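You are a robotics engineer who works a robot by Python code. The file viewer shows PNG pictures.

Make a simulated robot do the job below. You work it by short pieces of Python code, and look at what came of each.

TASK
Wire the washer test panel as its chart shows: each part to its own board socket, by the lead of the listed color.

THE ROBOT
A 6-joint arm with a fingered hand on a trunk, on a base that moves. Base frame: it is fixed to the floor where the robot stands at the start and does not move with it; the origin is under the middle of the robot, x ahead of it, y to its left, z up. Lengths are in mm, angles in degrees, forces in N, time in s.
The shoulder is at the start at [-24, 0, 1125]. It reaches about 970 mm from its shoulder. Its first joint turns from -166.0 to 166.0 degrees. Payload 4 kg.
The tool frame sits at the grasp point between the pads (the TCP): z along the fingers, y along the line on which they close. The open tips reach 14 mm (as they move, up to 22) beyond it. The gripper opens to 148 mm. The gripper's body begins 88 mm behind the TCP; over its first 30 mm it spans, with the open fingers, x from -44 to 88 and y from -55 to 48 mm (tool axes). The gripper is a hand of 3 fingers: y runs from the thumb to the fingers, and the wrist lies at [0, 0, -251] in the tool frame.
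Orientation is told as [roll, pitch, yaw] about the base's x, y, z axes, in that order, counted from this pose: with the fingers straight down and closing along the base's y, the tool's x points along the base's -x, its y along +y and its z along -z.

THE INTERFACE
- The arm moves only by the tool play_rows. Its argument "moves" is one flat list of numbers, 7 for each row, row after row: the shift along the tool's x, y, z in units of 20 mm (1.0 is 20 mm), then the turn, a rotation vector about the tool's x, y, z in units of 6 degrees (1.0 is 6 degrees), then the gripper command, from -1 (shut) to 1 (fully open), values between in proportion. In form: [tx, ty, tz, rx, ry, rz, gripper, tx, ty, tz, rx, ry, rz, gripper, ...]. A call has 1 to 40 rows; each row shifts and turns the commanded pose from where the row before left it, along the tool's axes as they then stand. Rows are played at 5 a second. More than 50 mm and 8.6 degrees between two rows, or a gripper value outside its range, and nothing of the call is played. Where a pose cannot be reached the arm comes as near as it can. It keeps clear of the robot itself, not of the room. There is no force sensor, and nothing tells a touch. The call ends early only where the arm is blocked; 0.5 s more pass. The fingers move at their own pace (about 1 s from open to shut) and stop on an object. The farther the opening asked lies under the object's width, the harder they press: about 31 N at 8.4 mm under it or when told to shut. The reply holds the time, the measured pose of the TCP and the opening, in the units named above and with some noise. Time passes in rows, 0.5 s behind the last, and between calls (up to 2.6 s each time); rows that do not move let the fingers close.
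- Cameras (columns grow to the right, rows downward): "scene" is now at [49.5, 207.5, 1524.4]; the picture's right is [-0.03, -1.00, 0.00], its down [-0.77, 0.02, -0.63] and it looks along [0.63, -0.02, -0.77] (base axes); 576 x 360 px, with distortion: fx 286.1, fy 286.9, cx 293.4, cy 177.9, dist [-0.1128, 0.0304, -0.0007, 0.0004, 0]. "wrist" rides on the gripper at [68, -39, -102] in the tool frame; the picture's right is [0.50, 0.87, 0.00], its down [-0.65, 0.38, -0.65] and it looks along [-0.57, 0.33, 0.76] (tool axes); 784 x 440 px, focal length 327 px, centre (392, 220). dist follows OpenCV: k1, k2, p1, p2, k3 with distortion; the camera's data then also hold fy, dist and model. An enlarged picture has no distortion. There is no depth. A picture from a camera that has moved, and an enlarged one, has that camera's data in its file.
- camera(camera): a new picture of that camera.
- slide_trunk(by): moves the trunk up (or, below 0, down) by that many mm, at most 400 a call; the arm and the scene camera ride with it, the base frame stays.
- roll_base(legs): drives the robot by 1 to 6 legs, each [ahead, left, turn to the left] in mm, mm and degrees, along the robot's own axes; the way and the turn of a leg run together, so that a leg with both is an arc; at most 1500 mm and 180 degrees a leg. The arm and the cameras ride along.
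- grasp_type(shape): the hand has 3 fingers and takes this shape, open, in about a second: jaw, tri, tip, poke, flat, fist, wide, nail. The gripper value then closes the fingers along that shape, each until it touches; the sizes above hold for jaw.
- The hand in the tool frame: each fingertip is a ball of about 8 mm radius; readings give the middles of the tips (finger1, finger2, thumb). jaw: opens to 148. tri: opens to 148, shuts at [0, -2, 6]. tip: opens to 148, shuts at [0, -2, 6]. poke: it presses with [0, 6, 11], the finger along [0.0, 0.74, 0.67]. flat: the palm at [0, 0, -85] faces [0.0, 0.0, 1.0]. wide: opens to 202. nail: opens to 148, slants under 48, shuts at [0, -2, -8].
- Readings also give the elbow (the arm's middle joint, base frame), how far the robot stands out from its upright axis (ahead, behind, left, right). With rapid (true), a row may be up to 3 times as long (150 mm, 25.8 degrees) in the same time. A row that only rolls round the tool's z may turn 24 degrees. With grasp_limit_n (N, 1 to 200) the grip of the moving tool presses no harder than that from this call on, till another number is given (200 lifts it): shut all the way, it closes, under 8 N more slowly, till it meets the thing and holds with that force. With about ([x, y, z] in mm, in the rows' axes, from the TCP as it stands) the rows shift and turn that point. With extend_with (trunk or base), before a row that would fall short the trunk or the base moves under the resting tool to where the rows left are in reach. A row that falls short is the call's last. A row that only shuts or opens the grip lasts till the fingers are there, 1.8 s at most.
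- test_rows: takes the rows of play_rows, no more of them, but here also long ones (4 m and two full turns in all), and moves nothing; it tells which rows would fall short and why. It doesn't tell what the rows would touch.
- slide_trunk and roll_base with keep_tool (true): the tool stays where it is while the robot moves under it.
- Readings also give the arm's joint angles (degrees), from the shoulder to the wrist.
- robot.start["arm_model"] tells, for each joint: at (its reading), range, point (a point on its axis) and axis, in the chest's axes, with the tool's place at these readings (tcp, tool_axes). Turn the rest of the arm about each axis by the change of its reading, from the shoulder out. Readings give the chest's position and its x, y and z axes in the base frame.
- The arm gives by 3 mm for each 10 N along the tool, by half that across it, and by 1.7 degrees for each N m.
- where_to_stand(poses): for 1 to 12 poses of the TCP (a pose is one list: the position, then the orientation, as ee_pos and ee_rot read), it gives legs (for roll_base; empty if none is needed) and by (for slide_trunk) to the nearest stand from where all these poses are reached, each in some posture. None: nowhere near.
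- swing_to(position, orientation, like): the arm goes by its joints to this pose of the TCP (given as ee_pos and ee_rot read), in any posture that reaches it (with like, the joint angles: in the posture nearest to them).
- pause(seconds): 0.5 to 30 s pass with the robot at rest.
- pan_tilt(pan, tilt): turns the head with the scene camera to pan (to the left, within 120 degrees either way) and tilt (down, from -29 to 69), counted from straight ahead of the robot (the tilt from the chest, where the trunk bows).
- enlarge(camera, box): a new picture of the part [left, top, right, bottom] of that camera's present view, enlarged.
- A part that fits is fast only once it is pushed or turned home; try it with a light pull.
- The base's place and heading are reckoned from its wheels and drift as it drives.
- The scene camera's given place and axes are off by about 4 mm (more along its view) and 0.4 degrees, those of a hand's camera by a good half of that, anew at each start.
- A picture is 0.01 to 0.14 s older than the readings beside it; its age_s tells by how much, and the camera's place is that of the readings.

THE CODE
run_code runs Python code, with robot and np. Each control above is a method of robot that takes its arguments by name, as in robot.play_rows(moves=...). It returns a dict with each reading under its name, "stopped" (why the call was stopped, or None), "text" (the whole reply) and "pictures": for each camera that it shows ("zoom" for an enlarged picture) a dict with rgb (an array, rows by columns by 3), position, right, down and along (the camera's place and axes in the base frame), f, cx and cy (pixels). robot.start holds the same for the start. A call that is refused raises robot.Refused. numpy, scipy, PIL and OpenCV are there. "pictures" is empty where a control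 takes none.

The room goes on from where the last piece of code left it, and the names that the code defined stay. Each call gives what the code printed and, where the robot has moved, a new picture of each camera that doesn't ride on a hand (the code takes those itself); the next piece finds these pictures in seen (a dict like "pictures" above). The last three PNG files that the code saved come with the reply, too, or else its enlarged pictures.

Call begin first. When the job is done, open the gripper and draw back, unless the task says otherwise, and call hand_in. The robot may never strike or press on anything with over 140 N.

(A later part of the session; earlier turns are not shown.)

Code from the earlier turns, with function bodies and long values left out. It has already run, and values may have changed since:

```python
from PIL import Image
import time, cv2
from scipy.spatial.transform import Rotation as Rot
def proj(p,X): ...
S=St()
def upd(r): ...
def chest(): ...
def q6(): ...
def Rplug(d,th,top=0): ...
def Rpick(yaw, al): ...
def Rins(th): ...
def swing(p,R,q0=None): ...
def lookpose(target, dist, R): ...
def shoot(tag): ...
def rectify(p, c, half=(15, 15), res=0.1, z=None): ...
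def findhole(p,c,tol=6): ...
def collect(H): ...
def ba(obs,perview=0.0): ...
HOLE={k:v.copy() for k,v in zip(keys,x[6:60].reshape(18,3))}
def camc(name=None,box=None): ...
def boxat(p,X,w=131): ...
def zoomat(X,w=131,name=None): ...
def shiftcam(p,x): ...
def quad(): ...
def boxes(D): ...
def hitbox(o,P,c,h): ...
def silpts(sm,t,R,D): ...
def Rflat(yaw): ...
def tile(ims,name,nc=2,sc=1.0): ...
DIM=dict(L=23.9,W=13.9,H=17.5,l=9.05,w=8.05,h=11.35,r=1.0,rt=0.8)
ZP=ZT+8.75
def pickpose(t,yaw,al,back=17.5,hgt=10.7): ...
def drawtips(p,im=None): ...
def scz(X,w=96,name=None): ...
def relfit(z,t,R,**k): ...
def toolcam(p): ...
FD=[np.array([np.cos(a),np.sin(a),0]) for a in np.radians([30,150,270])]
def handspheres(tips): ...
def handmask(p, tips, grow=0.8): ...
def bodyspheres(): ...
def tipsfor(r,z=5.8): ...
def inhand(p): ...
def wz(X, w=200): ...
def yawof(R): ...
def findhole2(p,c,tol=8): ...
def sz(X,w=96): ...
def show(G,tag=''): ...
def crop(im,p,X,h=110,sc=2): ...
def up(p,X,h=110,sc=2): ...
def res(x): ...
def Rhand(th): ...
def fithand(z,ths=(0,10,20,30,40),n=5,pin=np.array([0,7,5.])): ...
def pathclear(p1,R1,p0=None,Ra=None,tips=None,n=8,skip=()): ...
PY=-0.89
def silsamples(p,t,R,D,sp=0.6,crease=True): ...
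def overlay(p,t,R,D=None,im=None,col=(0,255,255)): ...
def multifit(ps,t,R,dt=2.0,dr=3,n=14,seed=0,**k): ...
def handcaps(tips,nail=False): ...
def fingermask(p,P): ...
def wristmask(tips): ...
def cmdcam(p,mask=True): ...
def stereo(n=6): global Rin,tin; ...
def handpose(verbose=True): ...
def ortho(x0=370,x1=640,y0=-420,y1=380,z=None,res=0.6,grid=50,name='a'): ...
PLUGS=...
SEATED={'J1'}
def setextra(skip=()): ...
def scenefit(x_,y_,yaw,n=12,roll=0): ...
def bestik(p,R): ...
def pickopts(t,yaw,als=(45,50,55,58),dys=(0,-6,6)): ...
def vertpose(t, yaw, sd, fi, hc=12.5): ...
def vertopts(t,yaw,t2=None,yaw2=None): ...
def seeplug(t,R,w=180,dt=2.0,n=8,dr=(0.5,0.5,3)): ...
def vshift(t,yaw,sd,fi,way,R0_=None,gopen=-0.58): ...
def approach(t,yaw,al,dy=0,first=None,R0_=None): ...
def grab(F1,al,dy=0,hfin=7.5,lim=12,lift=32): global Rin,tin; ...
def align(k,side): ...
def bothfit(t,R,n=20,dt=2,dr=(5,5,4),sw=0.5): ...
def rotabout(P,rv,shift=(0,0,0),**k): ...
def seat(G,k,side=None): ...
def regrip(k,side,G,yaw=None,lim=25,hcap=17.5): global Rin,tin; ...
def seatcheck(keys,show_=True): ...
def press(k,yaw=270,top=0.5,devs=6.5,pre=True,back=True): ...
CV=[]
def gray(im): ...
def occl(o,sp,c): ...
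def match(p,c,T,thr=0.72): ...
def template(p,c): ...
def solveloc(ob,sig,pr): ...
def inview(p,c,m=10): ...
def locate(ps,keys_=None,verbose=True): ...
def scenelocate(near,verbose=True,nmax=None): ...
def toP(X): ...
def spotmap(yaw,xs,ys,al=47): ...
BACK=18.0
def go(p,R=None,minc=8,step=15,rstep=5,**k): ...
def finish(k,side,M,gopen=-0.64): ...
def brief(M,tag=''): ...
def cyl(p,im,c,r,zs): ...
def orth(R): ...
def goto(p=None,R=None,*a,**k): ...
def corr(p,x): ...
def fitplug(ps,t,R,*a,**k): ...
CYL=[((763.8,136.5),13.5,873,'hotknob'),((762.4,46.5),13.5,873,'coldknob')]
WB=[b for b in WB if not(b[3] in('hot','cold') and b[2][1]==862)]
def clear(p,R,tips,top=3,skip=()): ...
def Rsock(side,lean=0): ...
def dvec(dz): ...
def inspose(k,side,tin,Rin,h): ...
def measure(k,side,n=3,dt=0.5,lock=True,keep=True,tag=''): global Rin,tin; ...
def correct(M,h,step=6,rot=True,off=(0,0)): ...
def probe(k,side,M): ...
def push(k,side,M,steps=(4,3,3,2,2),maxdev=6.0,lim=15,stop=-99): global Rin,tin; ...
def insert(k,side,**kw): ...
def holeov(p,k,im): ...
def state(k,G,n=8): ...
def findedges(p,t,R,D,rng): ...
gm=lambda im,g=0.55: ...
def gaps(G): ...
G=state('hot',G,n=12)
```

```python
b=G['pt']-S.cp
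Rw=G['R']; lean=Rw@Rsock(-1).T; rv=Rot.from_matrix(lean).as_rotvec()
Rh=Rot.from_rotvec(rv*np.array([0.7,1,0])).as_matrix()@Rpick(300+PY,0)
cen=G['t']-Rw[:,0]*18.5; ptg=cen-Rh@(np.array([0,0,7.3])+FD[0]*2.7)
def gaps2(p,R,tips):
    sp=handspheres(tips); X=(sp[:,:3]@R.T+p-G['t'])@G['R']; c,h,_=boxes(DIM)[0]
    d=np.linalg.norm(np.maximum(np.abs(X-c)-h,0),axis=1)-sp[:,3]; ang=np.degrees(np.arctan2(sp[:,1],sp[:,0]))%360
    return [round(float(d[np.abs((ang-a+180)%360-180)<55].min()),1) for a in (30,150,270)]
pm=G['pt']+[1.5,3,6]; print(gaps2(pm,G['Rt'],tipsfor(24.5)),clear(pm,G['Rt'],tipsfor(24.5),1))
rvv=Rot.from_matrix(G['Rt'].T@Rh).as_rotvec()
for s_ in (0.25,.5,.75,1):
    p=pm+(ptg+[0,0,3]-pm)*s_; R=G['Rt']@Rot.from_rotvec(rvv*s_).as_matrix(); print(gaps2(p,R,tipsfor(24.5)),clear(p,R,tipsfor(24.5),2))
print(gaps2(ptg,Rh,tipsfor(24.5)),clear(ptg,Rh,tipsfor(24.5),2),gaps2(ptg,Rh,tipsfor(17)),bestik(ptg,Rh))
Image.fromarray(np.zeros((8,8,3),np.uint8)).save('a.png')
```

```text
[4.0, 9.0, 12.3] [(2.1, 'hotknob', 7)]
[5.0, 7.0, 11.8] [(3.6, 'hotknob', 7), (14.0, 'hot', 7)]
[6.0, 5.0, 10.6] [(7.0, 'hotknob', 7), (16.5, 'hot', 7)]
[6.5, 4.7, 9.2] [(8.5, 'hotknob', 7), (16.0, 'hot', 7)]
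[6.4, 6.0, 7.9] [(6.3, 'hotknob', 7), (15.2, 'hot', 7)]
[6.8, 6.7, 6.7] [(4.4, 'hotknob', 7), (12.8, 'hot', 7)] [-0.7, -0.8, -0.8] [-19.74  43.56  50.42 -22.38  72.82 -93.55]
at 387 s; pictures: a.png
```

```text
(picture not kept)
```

```python
goto(pm-b,step=2,quiet=True); goto(g=-0.58,quiet=True); print(S.tips.ravel())
goto(ptg+[0,0,3]-b,Rh,step=3,rstep=4,quiet=True); G=state('hot',G,n=12); b=G['pt']-S.cp; print(gaps(G),S.tips.ravel()); ims=G['ims']
tip=G['t']+G['R'][:,0]*9-HOLE['hot']
if G['inl']>70 and np.linalg.norm(tip[:2])<3:
    cen=G['t']-G['R'][:,0]*18.0; ptg=cen-Rh@(np.array([0,0,7.3])+FD[0]*2.7); goto(ptg-b,Rh,step=2,quiet=True)
    goto(g=-1,grasp_limit_n=7,quiet=True); print(S.w,S.tips.ravel()); G=state('hot',G,n=20); print(G['Rt'].T@(G['t']-G['pt']),G['Rt'].T@G['R'][:,0])
tile(ims+G['ims'],'a',2,0.6)
```

```text
[ 20.4  11.5   6.  -19.8  12.1   5.6   0.5 -23.3   6.8]
tip [ 0.3 -0.8 -3.2] rot [-22.3  -8.7  -1.4] bias [ 1.2  0.8 -0.2] q 120.6 [(4.7, 'hotknob', 7)]
[3.2, 7.9, 7.5] [ 19.5  12.3   5.8 -20.8  12.2   6.2   0.1 -24.4   5.9]
16.5 [ 12.3   6.7   6.7 -14.9   7.9   6.5   0.  -16.5   5.5]
tip [ 0.2 -1.  -2.7] rot [-24.8  -8.2  -1.3] bias [ 0.8  1.1 -0. ] q 75.6 [(5.7, 'hotknob', 7)]
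[ 3.2  -0.59 25.17] [ 0.09 -0.13  0.99]
at 394 s; pictures: scene, a.png
```

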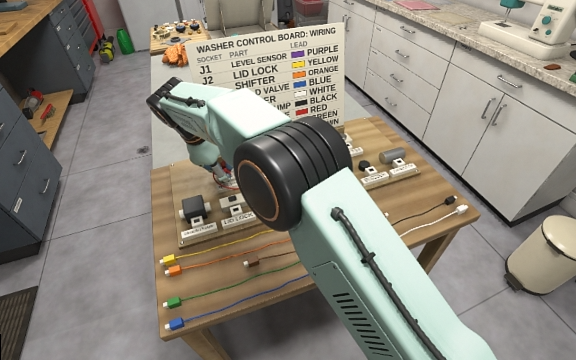

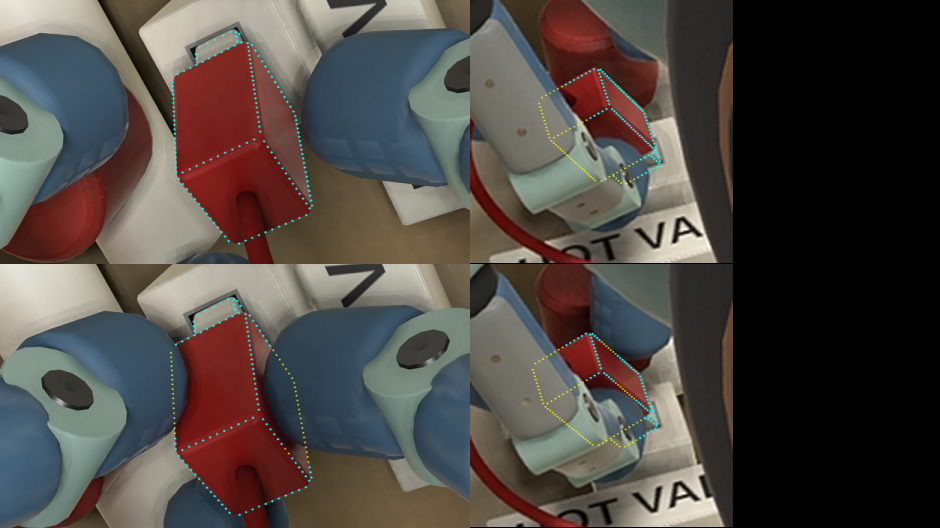

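```python
S.lean=0; goto(g=-1,grasp_limit_n=14,quiet=True)
tin=G['Rt'].T@(G['t']-G['pt']); Rin=orth(G['Rt'].T@G['R']); b=G['pt']-S.cp
ea=Rot.from_matrix(G['R']@Rsock(-1).T).as_rotvec(degrees=True); tip=G['t']+G['R'][:,0]*9
rotabout(tip-b,-ea,shift=HOLE['hot']+[0,0,-1.6]-tip)
G=state('hot',dict(t=HOLE['hot']+[0,0,7.4],R=Rsock(-1)),n=12); tin=G['Rt'].T@(G['t']-G['pt']); Rin=orth(G['Rt'].T@G['R'])
M=measure('hot',-1); correct(M,M['e'][2]); M=measure('hot',-1); M['b0']=0.0
print(clear(*inspose('hot',-1,tin,Rin,-8.5),S.tips))
M=push('hot',-1,M,steps=(4,3,3,2,2),maxdev=7,lim=22); tile([G['ims'][0],M['im']],'a',2,0.6)
```

```text
tip [ 0.2 -0.7 -0.9] rot [ 2.3 -1.8  0.4] bias [ 0.5 -0.5  0.3] q 70.3 [(4.7, 'hotknob', 6)]
 tip [ 0.2 -0.7 -0.9] rot [ 2. -2.  0.] bz 0.3 q 60 n 7
 tip [ 0.2  0.4 -0.9] rot [0. 0. 0.] bz 0.4 q 60 n 6
[(3.0, 'hotknob', 6), (6.9, 'hot', 6), (17.6, 'labels', 5)]
push tip [ 0.3  0.8 -3.4] rot [0. 1. 1.] bz 1.5 q 52 n 7
push tip [ 0.2  0.8 -4.3] rot [0. 1. 2.] bz 3.5 q 55 n 5
push tip [ 0.2  0.8 -5.3] rot [0. 1. 2.] bz 5.2 q 56 n 5
push tip [ 0.3 -1.2 -6.4] rot [-6. -1.  1.] bz 5.3 q 33 n 5
push tip [ 0.4 -0.2 -7. ] rot [-5. -2.  1.] bz 6.1 q 52 n 4
slip dev 6.1 slip [-0.95  3.3  -1.69]
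at 402 s; pictures: scene, a.png
```

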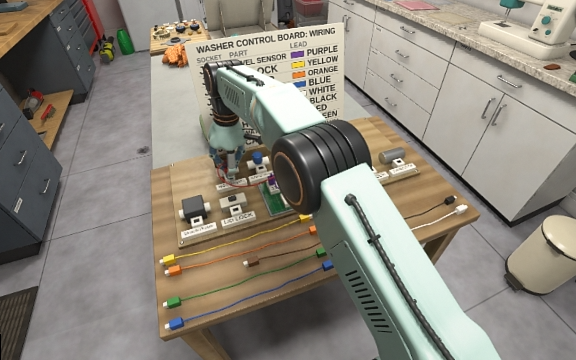

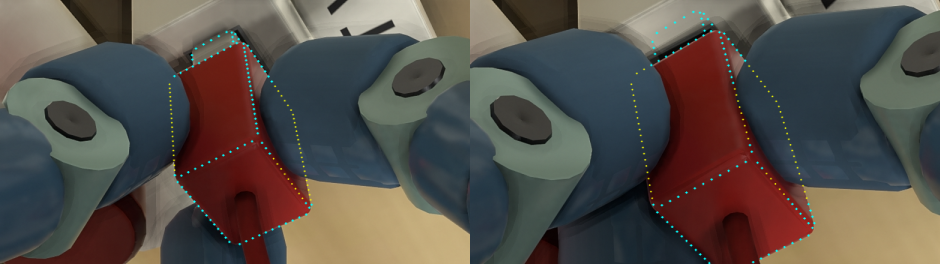

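```python
goto(S.cp+[0,0,5.5],step=2,quiet=True); goto(g=-0.6,quiet=True); goto(S.cp+[0,0,20],step=5,quiet=True); SEATED.add('hot'); setextra()
ims=press('hot',270,top=2.0,devs=7.5,pre=False,back=False); tile(ims,'a',2,0.6)
```

```text
cone 5.7 [ 9.1  4.6  4.7 -8.3  3.6  5.  -0.2 -8.5  4.9] [-0.03  0.01  4.31]
  z 1.28 dev 3.28 [-0.78  0.93] [4.7 5.4 6.2] 6.1
  z -0.45 dev 4.55 [-0.34  0.99] [4.7 5.7 6.2] 5.9
  z -0.7 dev 7.3 [-0.38  0.84] [5.7 6.3 6.2] 5.2
  z -0.86 dev 8.14 [-0.29  0.51] [4.6 6.3 6.2] 5.6
hot seat [-0.01  0.09  0.34] [-0.91 -1.56  0.29] 131.5 201
at 415 s; pictures: scene, a.png
```

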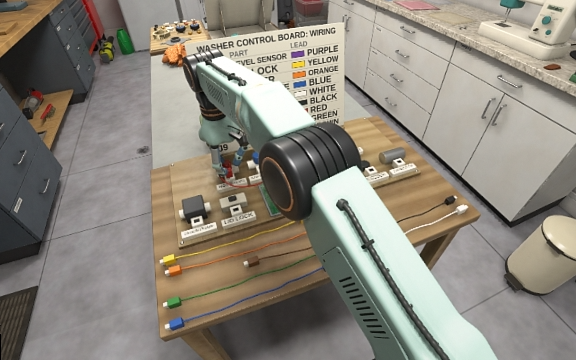

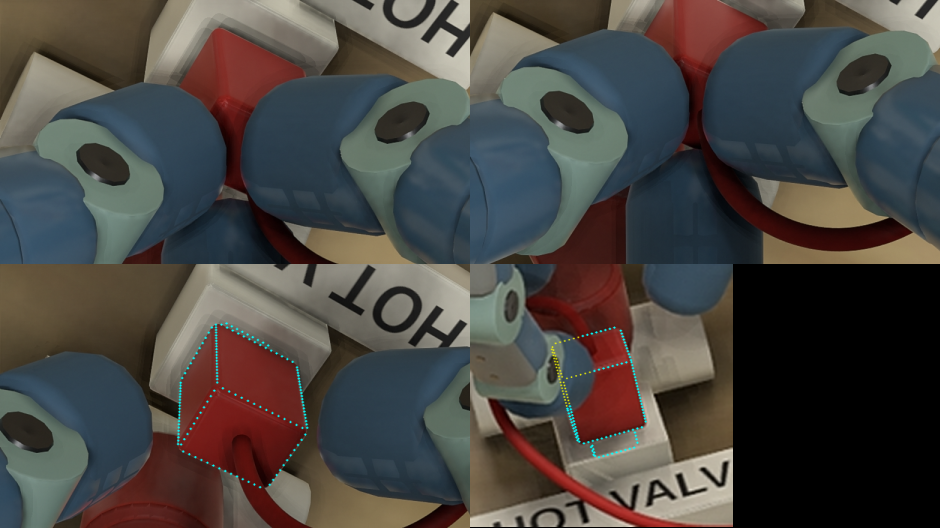

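```python
goto(S.cp+[-5,0,60],step=10); go(S.cp+[-60,0,70],Rpick(270,0)); go([560,-240,1050],Rpick(240,0),step=30,rstep=7)
Image.fromarray(sz(np.array([640,30,860.]),200)['rgb']).save('b.png'); ortho(380,620,-420,370,res=0.7)
```

```text
at 422 s; pictures: scene, b.png, a.png
```

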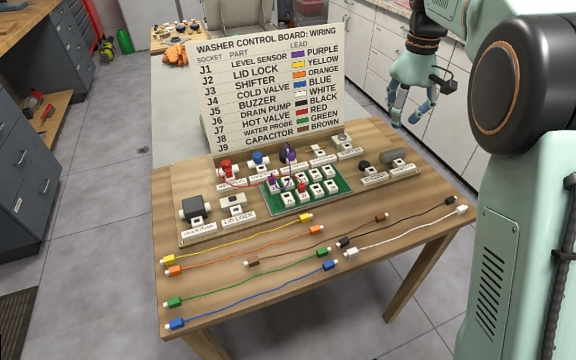

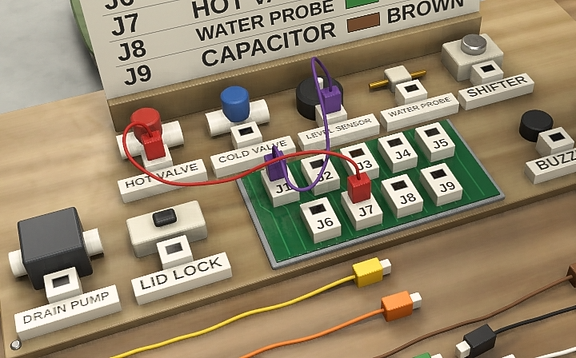

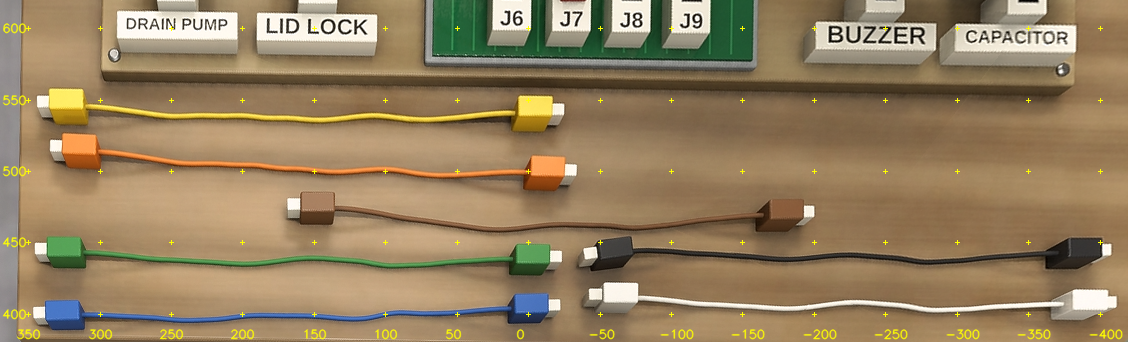

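```python
def vshift(t,yaw,sd,fi,way,R0_=None,gopen=-0.58,hc=12.5,lim=8):
    p,R=vertpose(t,yaw,sd,fi,hc); goto(g=gopen); go(p+[-15,0,90],R,step=30,rstep=7); goto(p+[0,0,20],R,step=12)
    F=seeplug(np.array([t[0],t[1],ZP]),Rflat(yaw) if R0_ is None else R0_); yaw=yawof(F['R'])
    if F['inl']<0.45*F['tot'] or F['inl']<45 or np.linalg.norm(F['t']-[t[0],t[1],ZP])>7: tile([F['im']],'a',1); raise RuntimeError('bad fit')
    dz=np.array([0,0,np.clip(F['t'][2]-ZP,-2,2)]); p,R=vertpose(F['t'],yaw,sd,fi,hc); goto(p+dz,R,step=5); goto(g=-1,grasp_limit_n=lim); print('held',S.w,S.tips.ravel())
    im=wz(F['t']-F['R'][:,0]*8,200)['rgb']; bias=np.r_[F['t'][:2]-np.array(t[:2]),0]
    goto(p+dz+[0,0,way[0][3]],R,step=4); print('lifted',S.w); im2=wz(F['t']-F['R'][:,0]*8+[0,0,way[0][3]],200)['rgb']
    if S.w<9: tile([F['im'],im,im2],'a',3,0.55); raise RuntimeError('lost it')
    for x_,y_,yw,h in way:
        p,R=vertpose(np.array([x_,y_,0])+bias,yw,sd,fi,hc); goto(p+dz+[0,0,h],R,step=10,rstep=6)
    goto(p+dz+[0,0,0],R,step=4); goto(g=gopen); goto(S.cp+[0,0,25],step=8)
    im3=wz(np.array([x_,y_,ZP])+bias,200)['rgb']; tile([im,im2,im3],'a',3,0.5); goto(S.cp+[0,0,60])
del PLUGS['yR'],PLUGS['yL']; setextra()
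F=scenefit(541,-16,-90)
vshift(F['t'],yawof(F['R']),-1,2,[(528,-50,-92,14),(505,-110,-95,22),(497,-245,-92,24),(501,-255,-92,14)],hc=18.5,gopen=-0.6)
go([560,-260,1030],Rpick(240,0),step=25,rstep=7); ortho(440,600,-320,260,res=0.6,name='b');
```

```text
scenefit [539.85 -14.07 826.15] [ -0.7   -0.48 -91.17] 118.6 200
plug [537.87 -14.31 825.38] d [-1.98 -0.25 -0.77] rpy [ -0.65   0.08 -91.05] 116.2 143
held 18.0 [  9.6   8.3   4.  -12.3   8.4   5.8   0.2 -17.2   5. ]
lifted 18.1
dev [ 2.22  2.   -1.23] [-0.42 -0.38 -0.5 ]
at 444 s; pictures: scene, a.png, b.png
```

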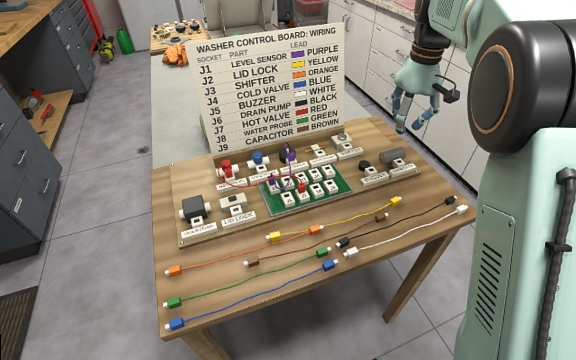

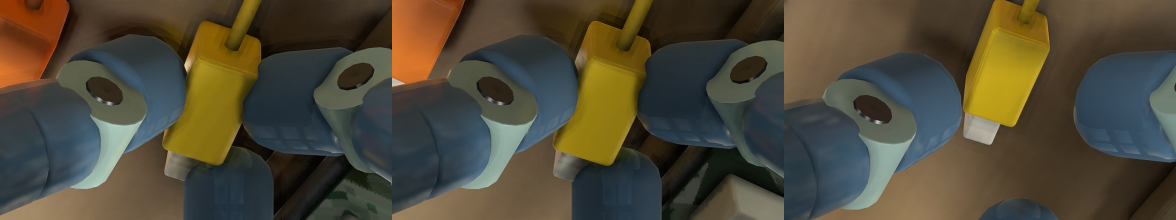

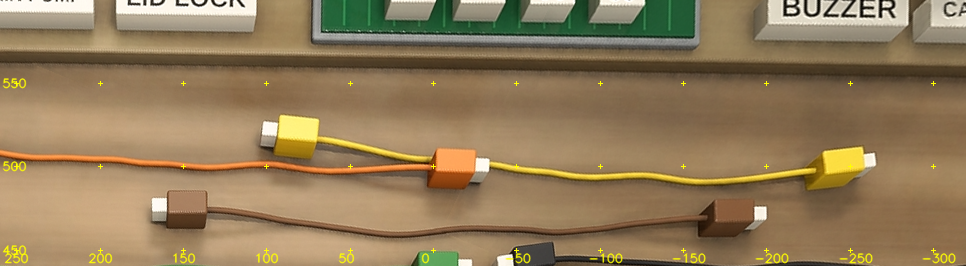

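```python
F=scenefit(519,93,87); pickopts(F['t'],yawof(F['R']),(47,),(0,4))
F1=approach(F['t'],yawof(F['R']),47,2); G=grab(F1,47,2,hfin=6.3,lim=11)
```

```text
scenefit [518.69  94.49 826.15] [ 0.97 -0.69 84.1 ] 102.5 169
47 0 [(5.6, 'panel', -14), (8.8, 'board', -36), (11.3, 'J6', -36)] [ 14.  22. 114.  60.  61.  38.]
47 4 [(3.0, 'panel', -14), (5.9, 'board', -36), (7.0, 'J6', -36)] [ 14.  23. 111.  57.  63.  38.]
((51.4, 'J6', -6), 'minj5', 69, 'err', 0, 'qend', array([ 17.,  15., 110.,  53.,  69.,  46.]))
dev [-0.16  0.51 -4.16] [-0.51 -0.16 -0.4 ]
dev [ 3.06  1.46 -4.12] [-0.42 -0.27 -0.5 ]
plug [516.62  97.41 829.42] d [-2.07  2.92  3.27] rpy [-0.55 -0.43 84.04] 114.4 173
dev [ 1.68  0.92 -3.79] [-0.42 -0.27 -0.44]
plug [516.6   96.29 829.63] d [-0.01 -1.13  0.21] rpy [-0.27 -0.44 84.  ] 128.8 163
dev [ 1.86  1.38 -1.51] [-0.62 -0.26 -0.31]
closed 12.3 [ 11.6   3.9   5.6 -12.7   3.7   5.5   0.2 -15.3   6.4]
dev [ 0.51  1.21 -4.31] [-0.63 -0.36 -0.31]
lifted 10.9 [ 10.4   2.6   4.9 -10.5   4.9   4.9   0.2  -7.7   3.1]
 inhand t [-0.36  1.08 20.96] axis [-0.   -0.52  0.85] theta 31.6 thin [-1.   -0.01 -0.01] 53.4 67
at 456 s; pictures: scene, a.png
```

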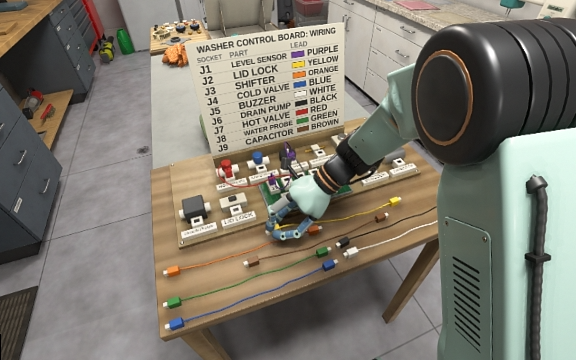

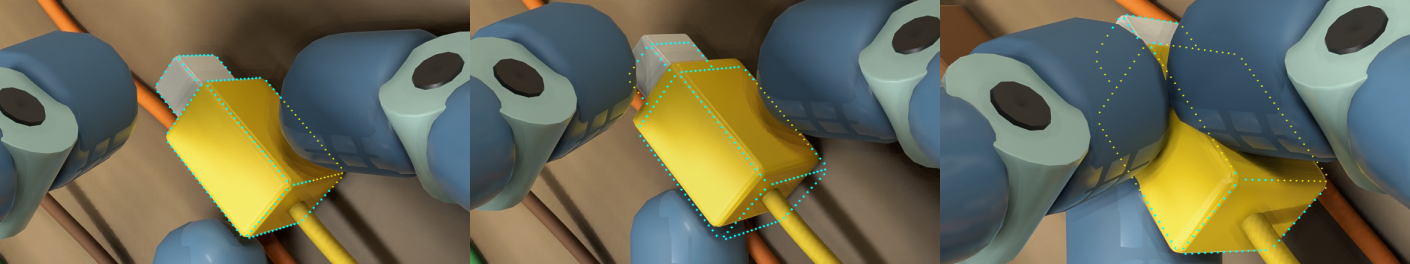

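```python
def anchor(w=0.6):
    d,a=S.log[-1]; S.cp=S.cp+w*d; S.cR=orth(Rot.from_rotvec(w*a,degrees=True).as_matrix()@S.cR)
def go(p,R=None,minc=8,step=15,rstep=5,**k):
    R=S.cR if R is None else R; c=pathclear(p,R); c0=clear(S.cp,S.cR,S.tips,1)[0][0]
    if c[0][0]<min(minc,c0) or c[2]<10 or c[4]>1: print(c); raise RuntimeError('path')
    r=goto(p,R,step=step,rstep=rstep,quiet=True,**k)
    if np.linalg.norm(S.log[-1][0])>5: print('dev',S.log[-1])
    anchor(); return r
def approach(t,yaw,al,dy=0,first=None,R0_=None):
    t=np.array([t[0],t[1],ZP]); pp,Rp=pickpose(t,yaw+dy,al,hgt=14,back=BACK); p1=pp-Rp[:,2]*25+[0,0,55]
    goto(g=-0.64,quiet=True); go(p1+[0,0,25],Rp,step=30,rstep=7); go(p1,Rp); goto(pp-Rp[:,2]*22+[0,0,3],Rp,step=12)
    F1=seeplug(t,Rflat(yaw) if R0_ is None else R0_,dt=2.5,n=12)
    if F1['inl']<0.45*F1['tot'] or F1['inl']<50 or np.linalg.norm(F1['t']-t)>9: tile([F1['im']],'a',1); raise RuntimeError('bad fit')
    return F1
anchor(0.9)
go([505,130,885],Rpick(90,45)); go([500,222,885],Rpick(90,45),step=10); go([575,150,915],Rpick(98,32)); upd(robot.pause(seconds=0.5))
ims=stereo(); tile(ims+[sz(np.array([540,0,840.]),200)['rgb']],'a',3,0.65)
```

```text
locate 3 [-0.4  -1.72  0.53 -0.07  0.   -0.02] 0.016
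scene 26 [-0.55 -0.05  0.39  0.01 -0.01  0.02] 0.023
  in [-1.07  2.49 22.38] axis [  1.09 -46.89  88.32] thin [-99.94   2.35   2.47] 59.2 70 [0.16 0.04 0.39]
  in [-0.13  1.14 20.33] axis [ -1.74 -48.98  87.16] thin [-99.98   1.42  -1.19] 70.4 114 [0.02 0.02 0.04]
at 462 s; pictures: scene, a.png
```

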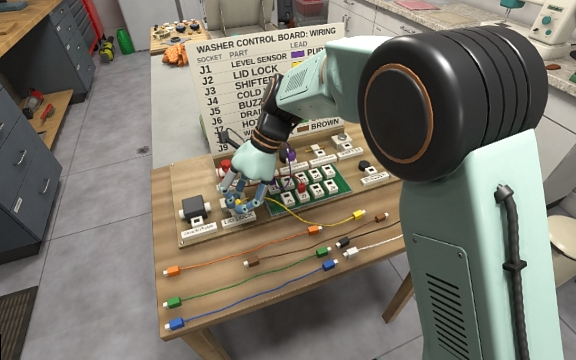

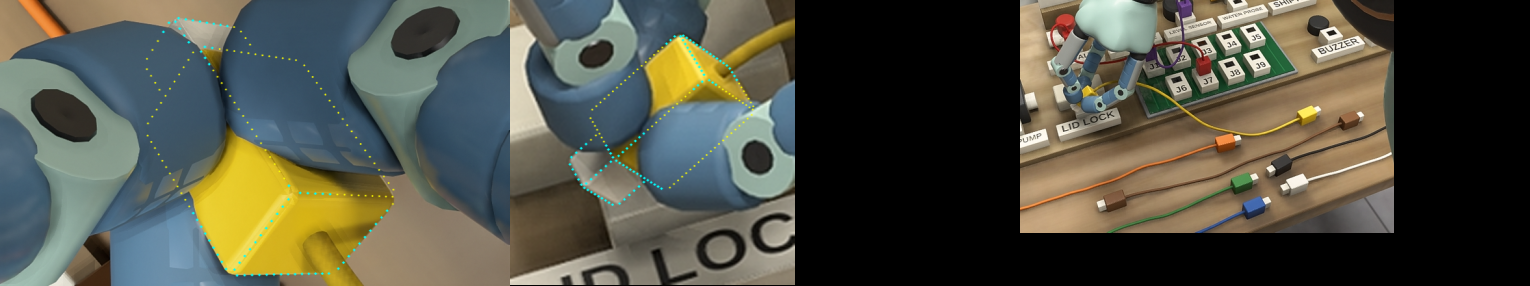

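```python
def patch(vi,X,h=110,sc=2):
    ps=[p for p in CV[vi][0] if inview(p,np.array(X,float),30)]; p=max(ps,key=lambda p:min(*proj(p,X),*(np.array([784,440])-proj(p,X)))); return up(p,np.array(X,float),h,sc)
def wire(p,b):
    im=p['rgb'].copy(); C=np.array([[x_+0.0155*y_,y_,z_] for x_ in b[0] for y_ in b[1] for z_ in b[2]],float); uv=proj(p,C)
    for i in range(8):
        for j in (1,2,4):
            if not i&j: cv2.line(im,tuple(np.int32(uv[i])),tuple(np.int32(uv[i|j])),(0,255,0),1,cv2.LINE_AA)
    return im
BX={b[3]:b for b in WB if b[2][1]!=851.5}
PV={'drain':[patch(10,[645,243,850],150,1.467),patch(9,[645,243,850]),up(sz(np.array([645,243,850.])),np.array([645,243,850.]),110,2)],
    'shift':[patch(4,[760,-222,850],150,1.467),patch(8,[760,-222,850]),up(sz(np.array([760,-222,850.])),np.array([760,-222,850.]),110,2)],
    'cap':[patch(5,[640,-330,850]),patch(8,[640,-330,850]),up(sz(np.array([640,-330,850.])),np.array([640,-330,850.]),110,2)]}
tile([wire(p,BX[k]) for k in PV for p in PV[k]],'a',3,0.75)
```

```text
at 462 s; pictures: a.png
```

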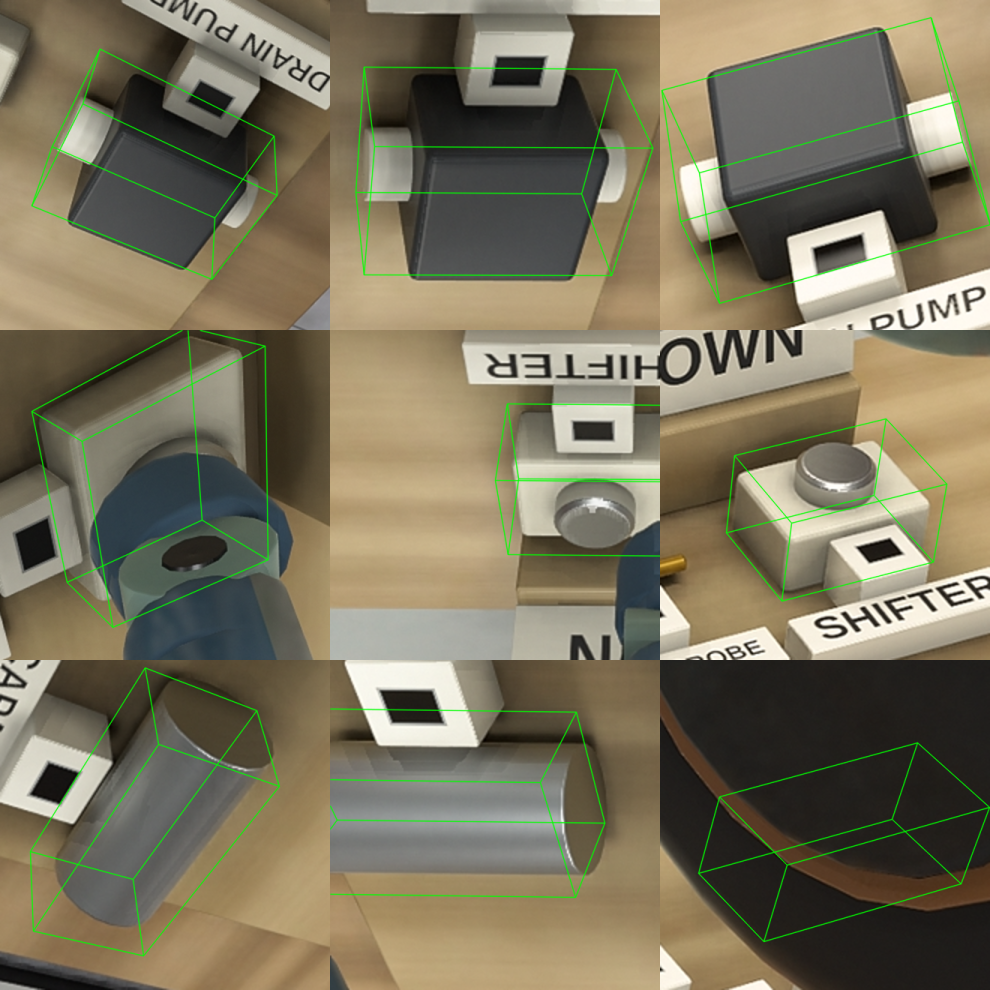

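```python
WB=[b for b in WB if not(b[3] in('drain','shift','cap') and b[2][1]!=851.5)]+[((624,669),(217,270),(828,868),'motor'),((635,657),(203,284),(828,857),'nozzle'),((744,781),(-250,-197),(828,857),'shiftbox'),((625,657),(-368,-295),(828,854),'capc'),((632,650),(-368,-295),(828,860.5),'capc')]
CYL.append(((758.5,-223.3),13,866.5,'shiftknob'))
print(clear(*inspose('lid',1,tin,Rin,-8.5),S.tips,4))
S.lean=0; go(*inspose('lid',1,tin,Rin,22)); M=insert('lid',1); tile([M['im0'],M['im']],'a',2,0.55)
```

```text
[(-0.4, 'lid', 4), (3.0, 'lid', 6), (10.0, 'motor', -37), (11.1, 'labelsL', 4)]
 tip [-0.   1.1 23.1] rot [-1. -0. -0.] bz 0.6 q 46 n 8
 tip [0.3 0.3 7.2] rot [-0. -0.  0.] bz -0.3 q 53 n 7
 tip [ 1.  -0.   2.4] rot [-0.  0. -0.] bz -0.5 q 58 n 6
 tip [-0.4 -0.7  2.6] rot [-0.  0. -0.] bz -0.4 q 58 n 6
probe tip [-0.1 -0.8 -1.5] rot [-1.  0. -0.] bz 0.9 q 40 n 6
push tip [ 0.1 -0.6 -2.9] rot [-1. -0.  1.] bz 3.0 q 46 n 6
push tip [-0.1 -0.5 -5. ] rot [-1. -1.  1.] bz 3.8 q 48 n 6
push tip [ 0.2 -0.6 -8.5] rot [-1. -1.  1.] bz 3.2 q 47 n 6
push tip [ 0.3 -0.7 -9.4] rot [-1. -1.  2.] bz 4.1 q 48 n 7
push tip [ 0.2 -0.7 -9.4] rot [-1. -0.  2.] bz 6.0 q 48 n 7
home dev 6.4 slip [ 0.51  1.9  -0.3 ]
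at 472 s; pictures: scene, a.png
```

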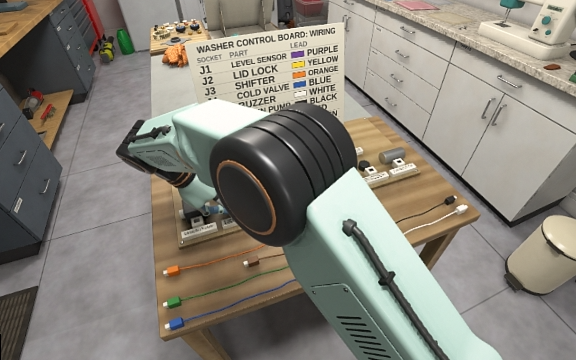

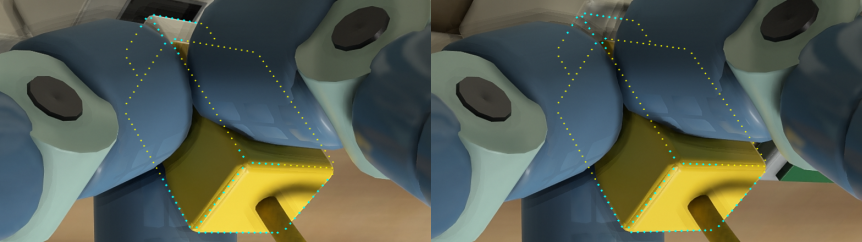

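```python
im=finish('lid',1,M); go(S.cp+[-70,0,50]); go([480,60,1030],Rpick(180,0),step=25,rstep=7); go([520,-200,1040],Rpick(240,0),step=25,rstep=7)
tile([im]+seatcheck(['lid']),'a',2,0.55); ortho(420,720,-250,260,res=0.6,name='b');
```

```text
pull tip [ 0.2 -0.4 -9.3] rot [-0.  0.  2.] bz -1.5 q 44 n 7
hand rose 0.98 of 2.5
lid seat [-0.   -0.03  0.13] [0.87 0.16 1.64] 79.3 138
at 487 s; pictures: scene, a.png, b.png
```

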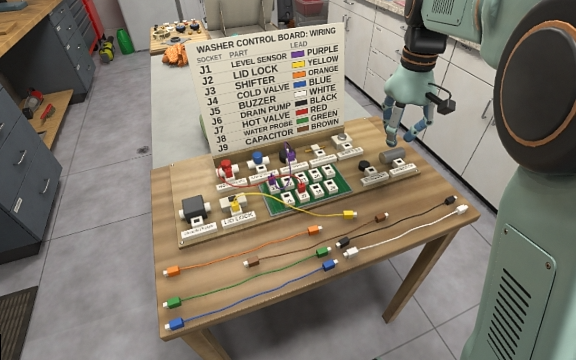

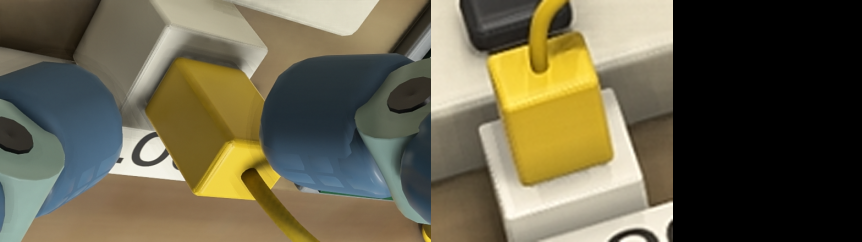

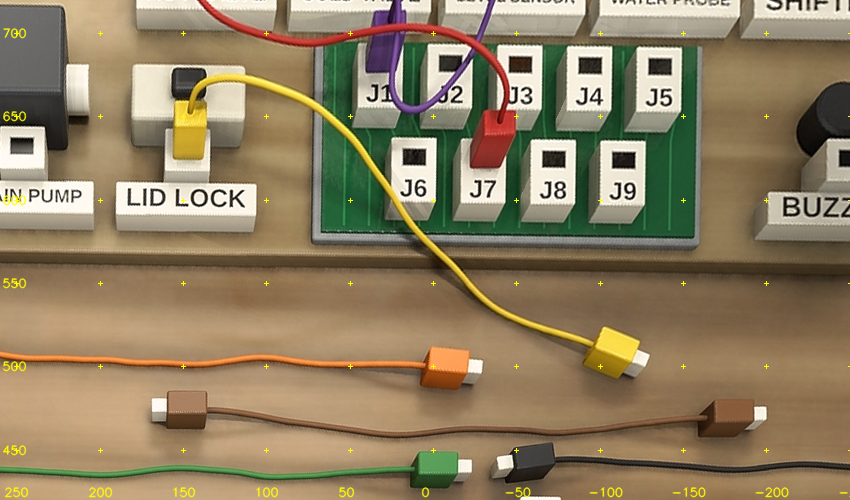

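```python
F=scenefit(504,-120,-108); pickopts(F['t'],yawof(F['R']),(47,),(0,4))
F1=approach(F['t'],yawof(F['R']),47,1); G=grab(F1,47,1,hfin=6.3,lim=11)
go([520,-100,930],Rpick(258,20)); R2=Rsock(-1)@Rin.T; go([570,-90,990],R2); go([655,-95,985],R2); go([657,-90,915],R2); upd(robot.pause(seconds=0.5)); ims=stereo()
tile(ims+[sz(np.array([640,0,880.]),150)['rgb']],'b',3,0.65)
```

```text
scenefit [ 503.39 -117.28  826.15] [  -0.58   -1.01 -113.12] 124.1 196
47 0 [(-2.1, 'J8', -45), (1.1, 'panel', -19), (1.9, 'J9', -36)] [ -7.  29.  97. -42.  75. -36.]
47 4 [(1.2, 'J8', -45), (2.4, 'panel', -19), (3.2, 'board', -36)] [ -8.  28. 100. -45.  73. -36.]
plug [ 502.48 -120.13  824.8 ] d [-0.91 -2.85 -1.35] rpy [   0.11    0.   -112.29] 127.2 166
plug [ 502.39 -121.02  824.98] d [-0.09 -0.89  0.18] rpy [  -0.24   -0.01 -112.52] 130.2 174
closed 13.8 [ 13.1   5.3   5.  -11.5   4.4   4.4  -0.8 -15.7   5.6]
lifted 12.8 [ 13.1   5.3   5.  -12.    3.3   4.3  -0.7 -10.1   4.6]
 inhand t [ 0.33  0.18 19.49] axis [ 0.   -0.47  0.88] theta 28.2 thin [-1.    0.01  0.  ] 72.4 92
locate 14 [-0.07  0.17 -0.7  -0.08 -0.01 -0.  ] 0.031
scene 35 [-0.51 -0.63  0.12  0.01 -0.01  0.06] 0.044
  in [-0.01  1.92 20.27] axis [ -0.24 -44.99  89.31] thin [-99.89   4.37   1.94] 51.5 92 [0.1  0.15 0.11]
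  in [ 0.38  1.56 19.59] axis [ -1.21 -44.81  89.39] thin [-99.98   2.13  -0.28] 81.5 146 [0.02 0.03 0.02]
at 505 s; pictures: scene, a.png, b.png
```

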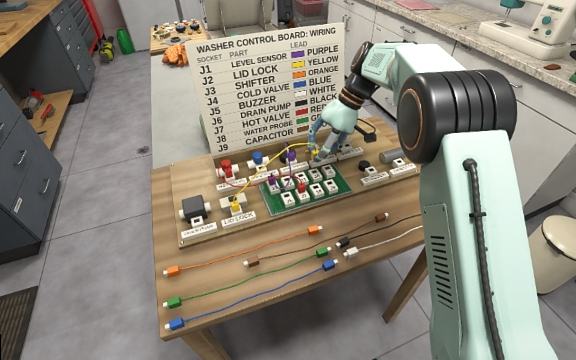

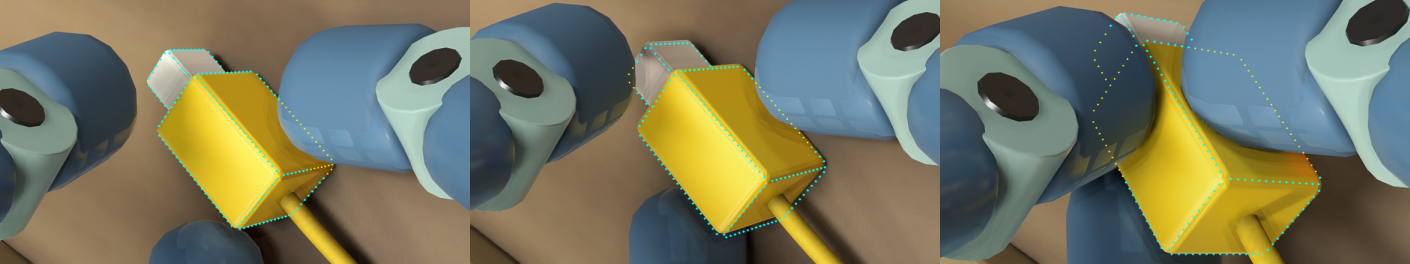

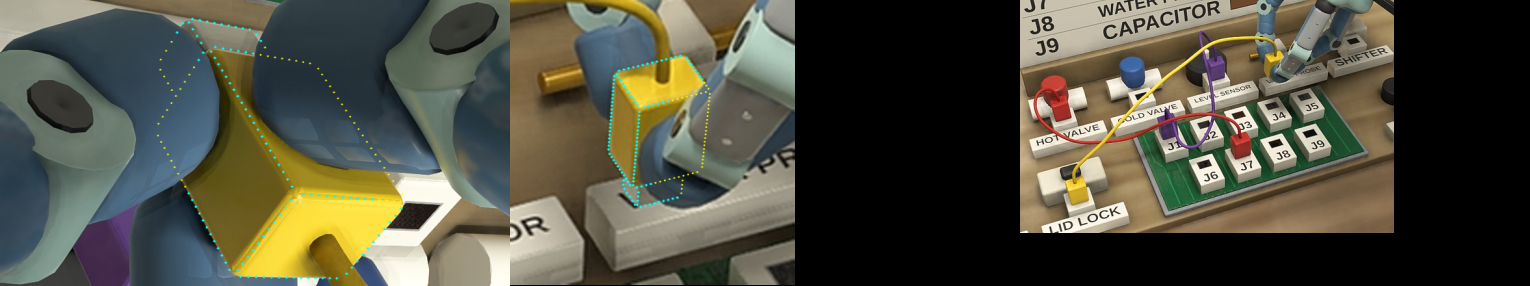

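```python
print(clear(*inspose('J2',-1,tin,Rin,-8.5),S.tips,4))
go(*inspose('J4',-1,tin,Rin,14),step=10); go(*inspose('J2',-1,tin,Rin,14),step=8,minc=5)
M=align('J2',-1); tile([M['im'],camc(None,[230,60,550,240])['rgb'],sz(np.array([650,0,870.]),110)['rgb']],'a',3,0.6)
```

```text
[(-1.9, 'J2', 6), (-0.2, 'J3', 2), (14.4, 'PJ7', -11), (15.9, 'board', 6)]
 tip [-0.5 -1.7 13.6] rot [ 0. -0.  0.] bz -0.6 q 45 n 10
 tip [0.  0.3 8.4] rot [1. 0. 0.] bz -0.1 q 47 n 9
 tip [ 0.1 -0.1  2.7] rot [ 0.  0. -0.] bz -0.0 q 54 n 8
at 510 s; pictures: scene, a.png
```

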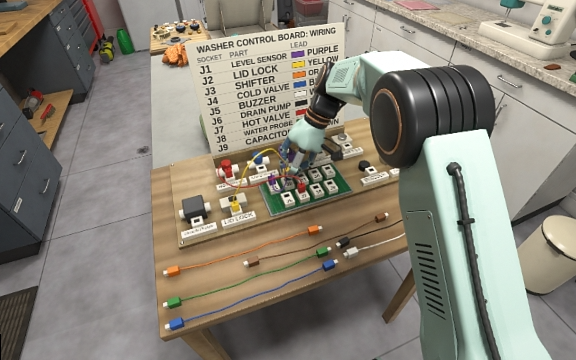

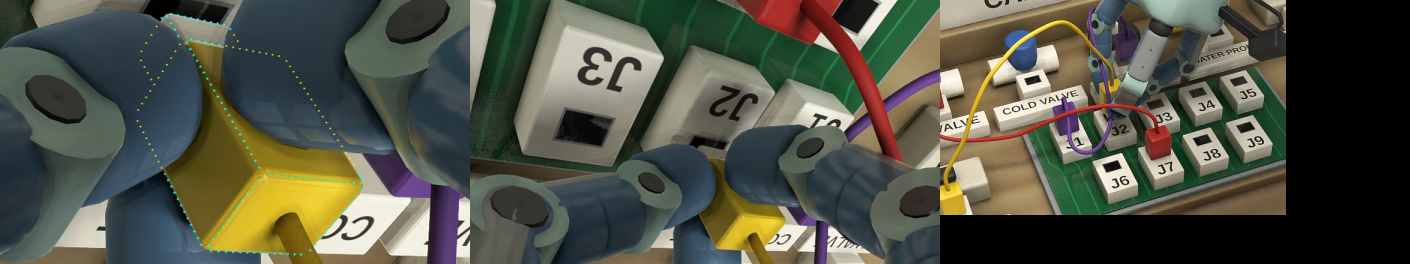

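```python
M=probe('J2',-1,M); M=push('J2',-1,M); tile([M['im']],'a',1,0.5)
```

```text
probe tip [ 0.2 -0.2 -1.6] rot [ 1.  0. -0.] bz 1.0 q 40 n 8
push tip [ 0.5  0.5 -3.4] rot [ 3. -0. -3.] bz 2.7 q 47 n 8
push tip [ 0.5  0.7 -5. ] rot [ 4. -1. -1.] bz 3.8 q 49 n 9
push tip [ 0.4  1.  -6.8] rot [ 6. -0. -0.] bz 4.3 q 43 n 9
push tip [ 0.4  1.1 -6.9] rot [ 6. -1. -1.] bz 5.6 q 41 n 9
push tip [ 0.7  1.2 -7.2] rot [ 6. -1. -2.] bz 6.9 q 43 n 9
slip dev 6.9 slip [-0.64  3.69 -1.44]
at 515 s; pictures: scene, a.png
```

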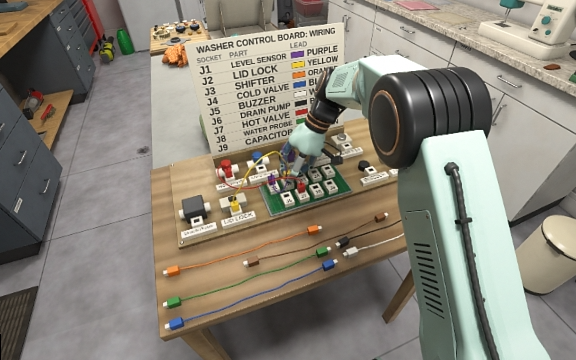

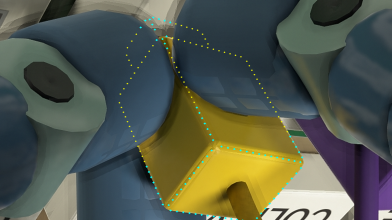

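```python
def topress(k,side,M,yaw=None,devs=7.5):
    goto(S.cp+dvec(max(0,M['dev']-0.5)),step=2,quiet=True); goto(g=-0.75,quiet=True); goto(S.cp+[0,0,5],step=3,quiet=True); goto(g=-0.62,quiet=True); SEATED.add(k); setextra()
    yaw=(270 if side<0 else 90) if yaw is None else yaw
    goto(S.cp+[0,0,13],step=5,quiet=True)
    return press(k,yaw,top=max(0.5,9+M['e'][2]),devs=devs,pre=False,back=False)
def press(k,yaw=270,top=0.5,devs=6.5,pre=True,back=True):
    R=Rpick(yaw+PY,0); zc=851.45+DIM['L']+9.5+7.3; p=np.r_[HOLE[k][:2],zc+top]-R[:,1]*1.0
    if pre: goto(g=-0.6); go(p+[0,0,60],R,step=25,rstep=6)
    goto(p+[0,0,6],R,step=8,rstep=5,quiet=True); pt,Rt,ok=handpose(False); b=pt-S.cp; goto(p-b+[0,0,4],R,step=4,quiet=True); goto(g=-0.93,grasp_limit_n=200,quiet=True)
    pt,Rt,ok=handpose(False); b=pt-S.cp; goto(p-b+[0,0,-2],R,step=2,quiet=True); log=[]
    for i in range(7):
        pt,Rt,ok=handpose(False); dev=(pt-S.cp-b)[2]; log.append((round(float(pt[2]-zc),1),round(float(dev),1)))
        if dev>devs: break
        goto(S.cp+[0,0,-min(3,devs+0.8-dev)],step=1.5,quiet=True)
    print('press (height,dev)',log,'w',S.w); ims=[wz(HOLE[k]+[0,0,20]-b,160)['rgb']]
    goto(p-b+[0,0,3],R,step=3,quiet=True); goto(g=-0.6,quiet=True); goto(S.cp+[0,0,4],quiet=True)
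    G=bothfit(HOLE[k]+[0,0,0.4],Rsock(1),n=10,dt=0.7,dr=(3,3,2)); seat(G,k); S.G=G
    if back: goto(S.cp+[0,0,50],step=10)
    return ims+G['ims']
tile(topress('J2',-1,M),'a',3,0.55)
```

```text
press (height,dev) [(3.0, 3.2), (0.8, 4.0), (1.1, 7.3), (1.0, 8.2)] w 5.3
J2 seat [-0.03 -0.3   0.32] [-0.1  -1.13  0.15] 111.8 189
at 530 s; pictures: scene, a.png
```

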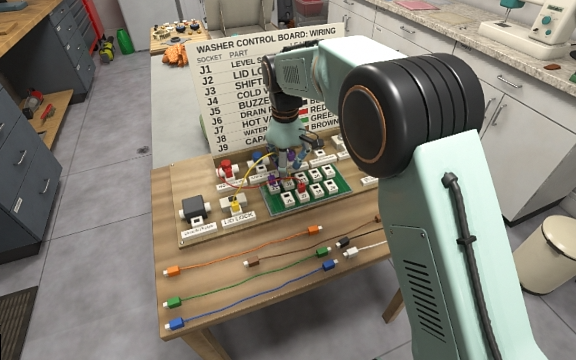

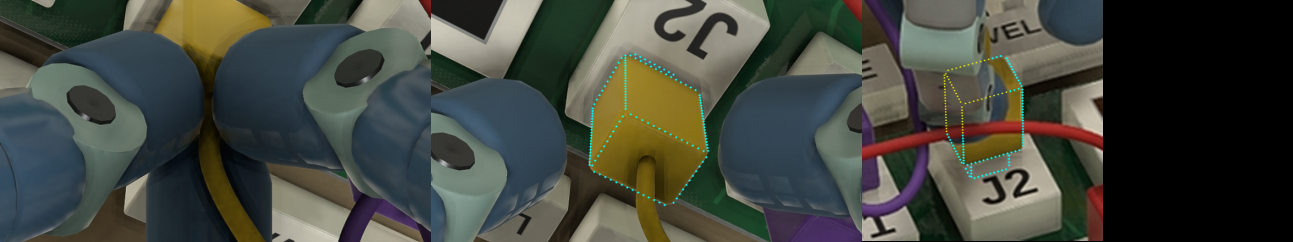

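```python
goto(S.cp+[0,-10,15],step=8); go(S.cp+[-5,-60,10]); go([604,-90,910]); go([604,-22,905],minc=3,step=10)
ims=press('J7',270,top=1.5,devs=7.5,pre=False,back=False)
goto(S.cp+[0,-10,15],step=8); go(S.cp+[-10,-70,30]); go([560,-240,1030],Rpick(240,0),step=25,rstep=7)
tile(ims,'a',3,0.5); Image.fromarray(sz(np.array([640,30,860.]),200)['rgb']).save('b.png')
```

```text
press (height,dev) [(1.8, 2.3), (1.5, 5.0), (0.6, 7.1), (0.7, 8.4)] w 6.4
J7 seat [-0.21 -0.46  0.7 ] [-0.05 -0.87 -0.17] 119.1 185
dev [-2.13  0.83 -1.08] [ 0.4   0.19 -0.11]
at 550 s; pictures: scene, a.png, b.png
```

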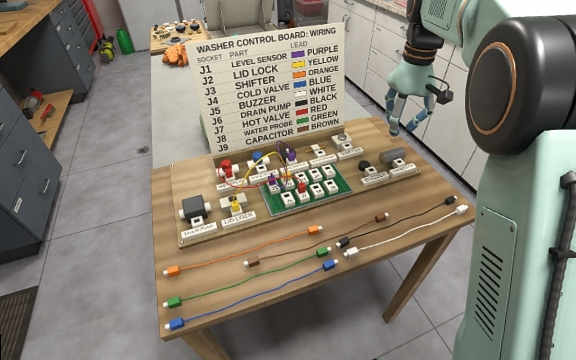

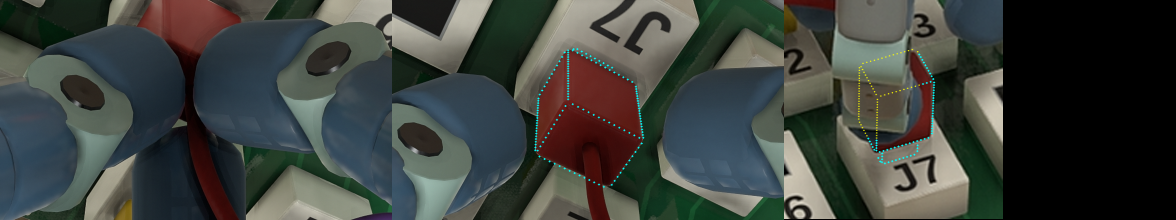

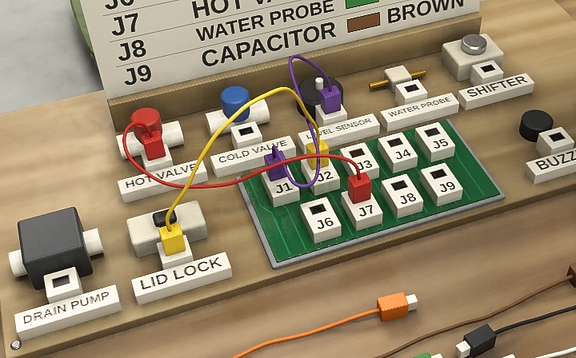

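```python
def autopick(x_,y_,yaw,key=None,als=(47,44),dys=(0,2,-2,4,-4,6,-6),need=0.3):
    if key: PLUGS.pop(key,None)
    setextra(); F=scenefit(x_,y_,yaw); yw=yawof(F['R']); roll=Rot.from_matrix(F['R']).as_euler('xyz',degrees=True)[0]
    if F['inl']<0.35*F['tot'] or abs(roll)>8: tile([F['im']],'a',1); raise RuntimeError('scene fit doubtful')
    best=None
    for al in als:
        for dy in dys:
            pp,Rp=pickpose(F['t'],yw+dy,al,hgt=11.5,back=BACK); c=clear(pp,Rp,tipsfor(21),1,('table',))[0]
            if best is None or c[0]>best[0][0]: best=(c,al,dy)
            if c[0]>=2: best=(c,al,dy); break
        if best[0][0]>=2: break
    print('grip',best)
    if best[0][0]<need: tile([F['im']],'a',1,0.6); raise RuntimeError('no room')
    F1=approach(F['t'],yw,best[1],best[2]); return grab(F1,best[1],best[2],hfin=6.3,lim=11)
del PLUGS['oL']; PLUGS['bnL']=(474,159,90); PLUGS['bnR']=(472,-192,-88)
G=autopick(499,-25,-90,'oR')
go([500,-60,890],Rpick(268,40)); go([500,-150,890],step=10); R2=Rsock(-1)@Rin.T; go([570,-110,940],R2); go([657,-90,915],R2); upd(robot.pause(seconds=0.5)); ims=stereo()
tile(ims+[sz(np.array([570,30,860.]),220)['rgb']],'b',3,0.6)
```

```text
scenefit [497.5  -22.1  826.15] [ -0.12  -0.08 -96.51] 65.6 100
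grip ((12.3, 'panel', -36), 47, 0)
plug [499.4  -22.09 825.26] d [ 1.9   0.01 -0.89] rpy [ -0.29  -0.2  -96.06] 119.3 161
plug [498.09 -22.36 826.01] d [-1.31 -0.27  0.76] rpy [ -0.39  -0.17 -96.26] 121.3 164
closed 15.0 [ 12.7   5.2   5.3 -12.6   4.1   4.6  -0.1 -15.3   6.3]
lifted 14.0 [ 12.2   4.1   3.3 -11.5   3.6   5.    0.  -10.2   4.3]
 inhand t [-0.01 -0.12 19.61] axis [-0.   -0.5   0.87] theta 29.7 thin [-1.    0.01  0.01] 66.5 88
locate 12 [-0.47 -0.89 -1.29  0.04 -0.    0.03] 0.027
scene 35 [-0.55 -0.7   0.11  0.01 -0.01  0.06] 0.045
  in [ 0.26  1.06 20.12] axis [  1.38 -46.52  88.51] thin [-99.98   0.46   1.8 ] 62.5 94 [0.1  0.16 0.11]
  in [ 0.45  0.89 19.76] axis [  0.72 -46.33  88.62] thin [-99.99   0.9    1.28] 85.7 150 [0.02 0.03 0.02]
at 571 s; pictures: scene, a.png, b.png
```

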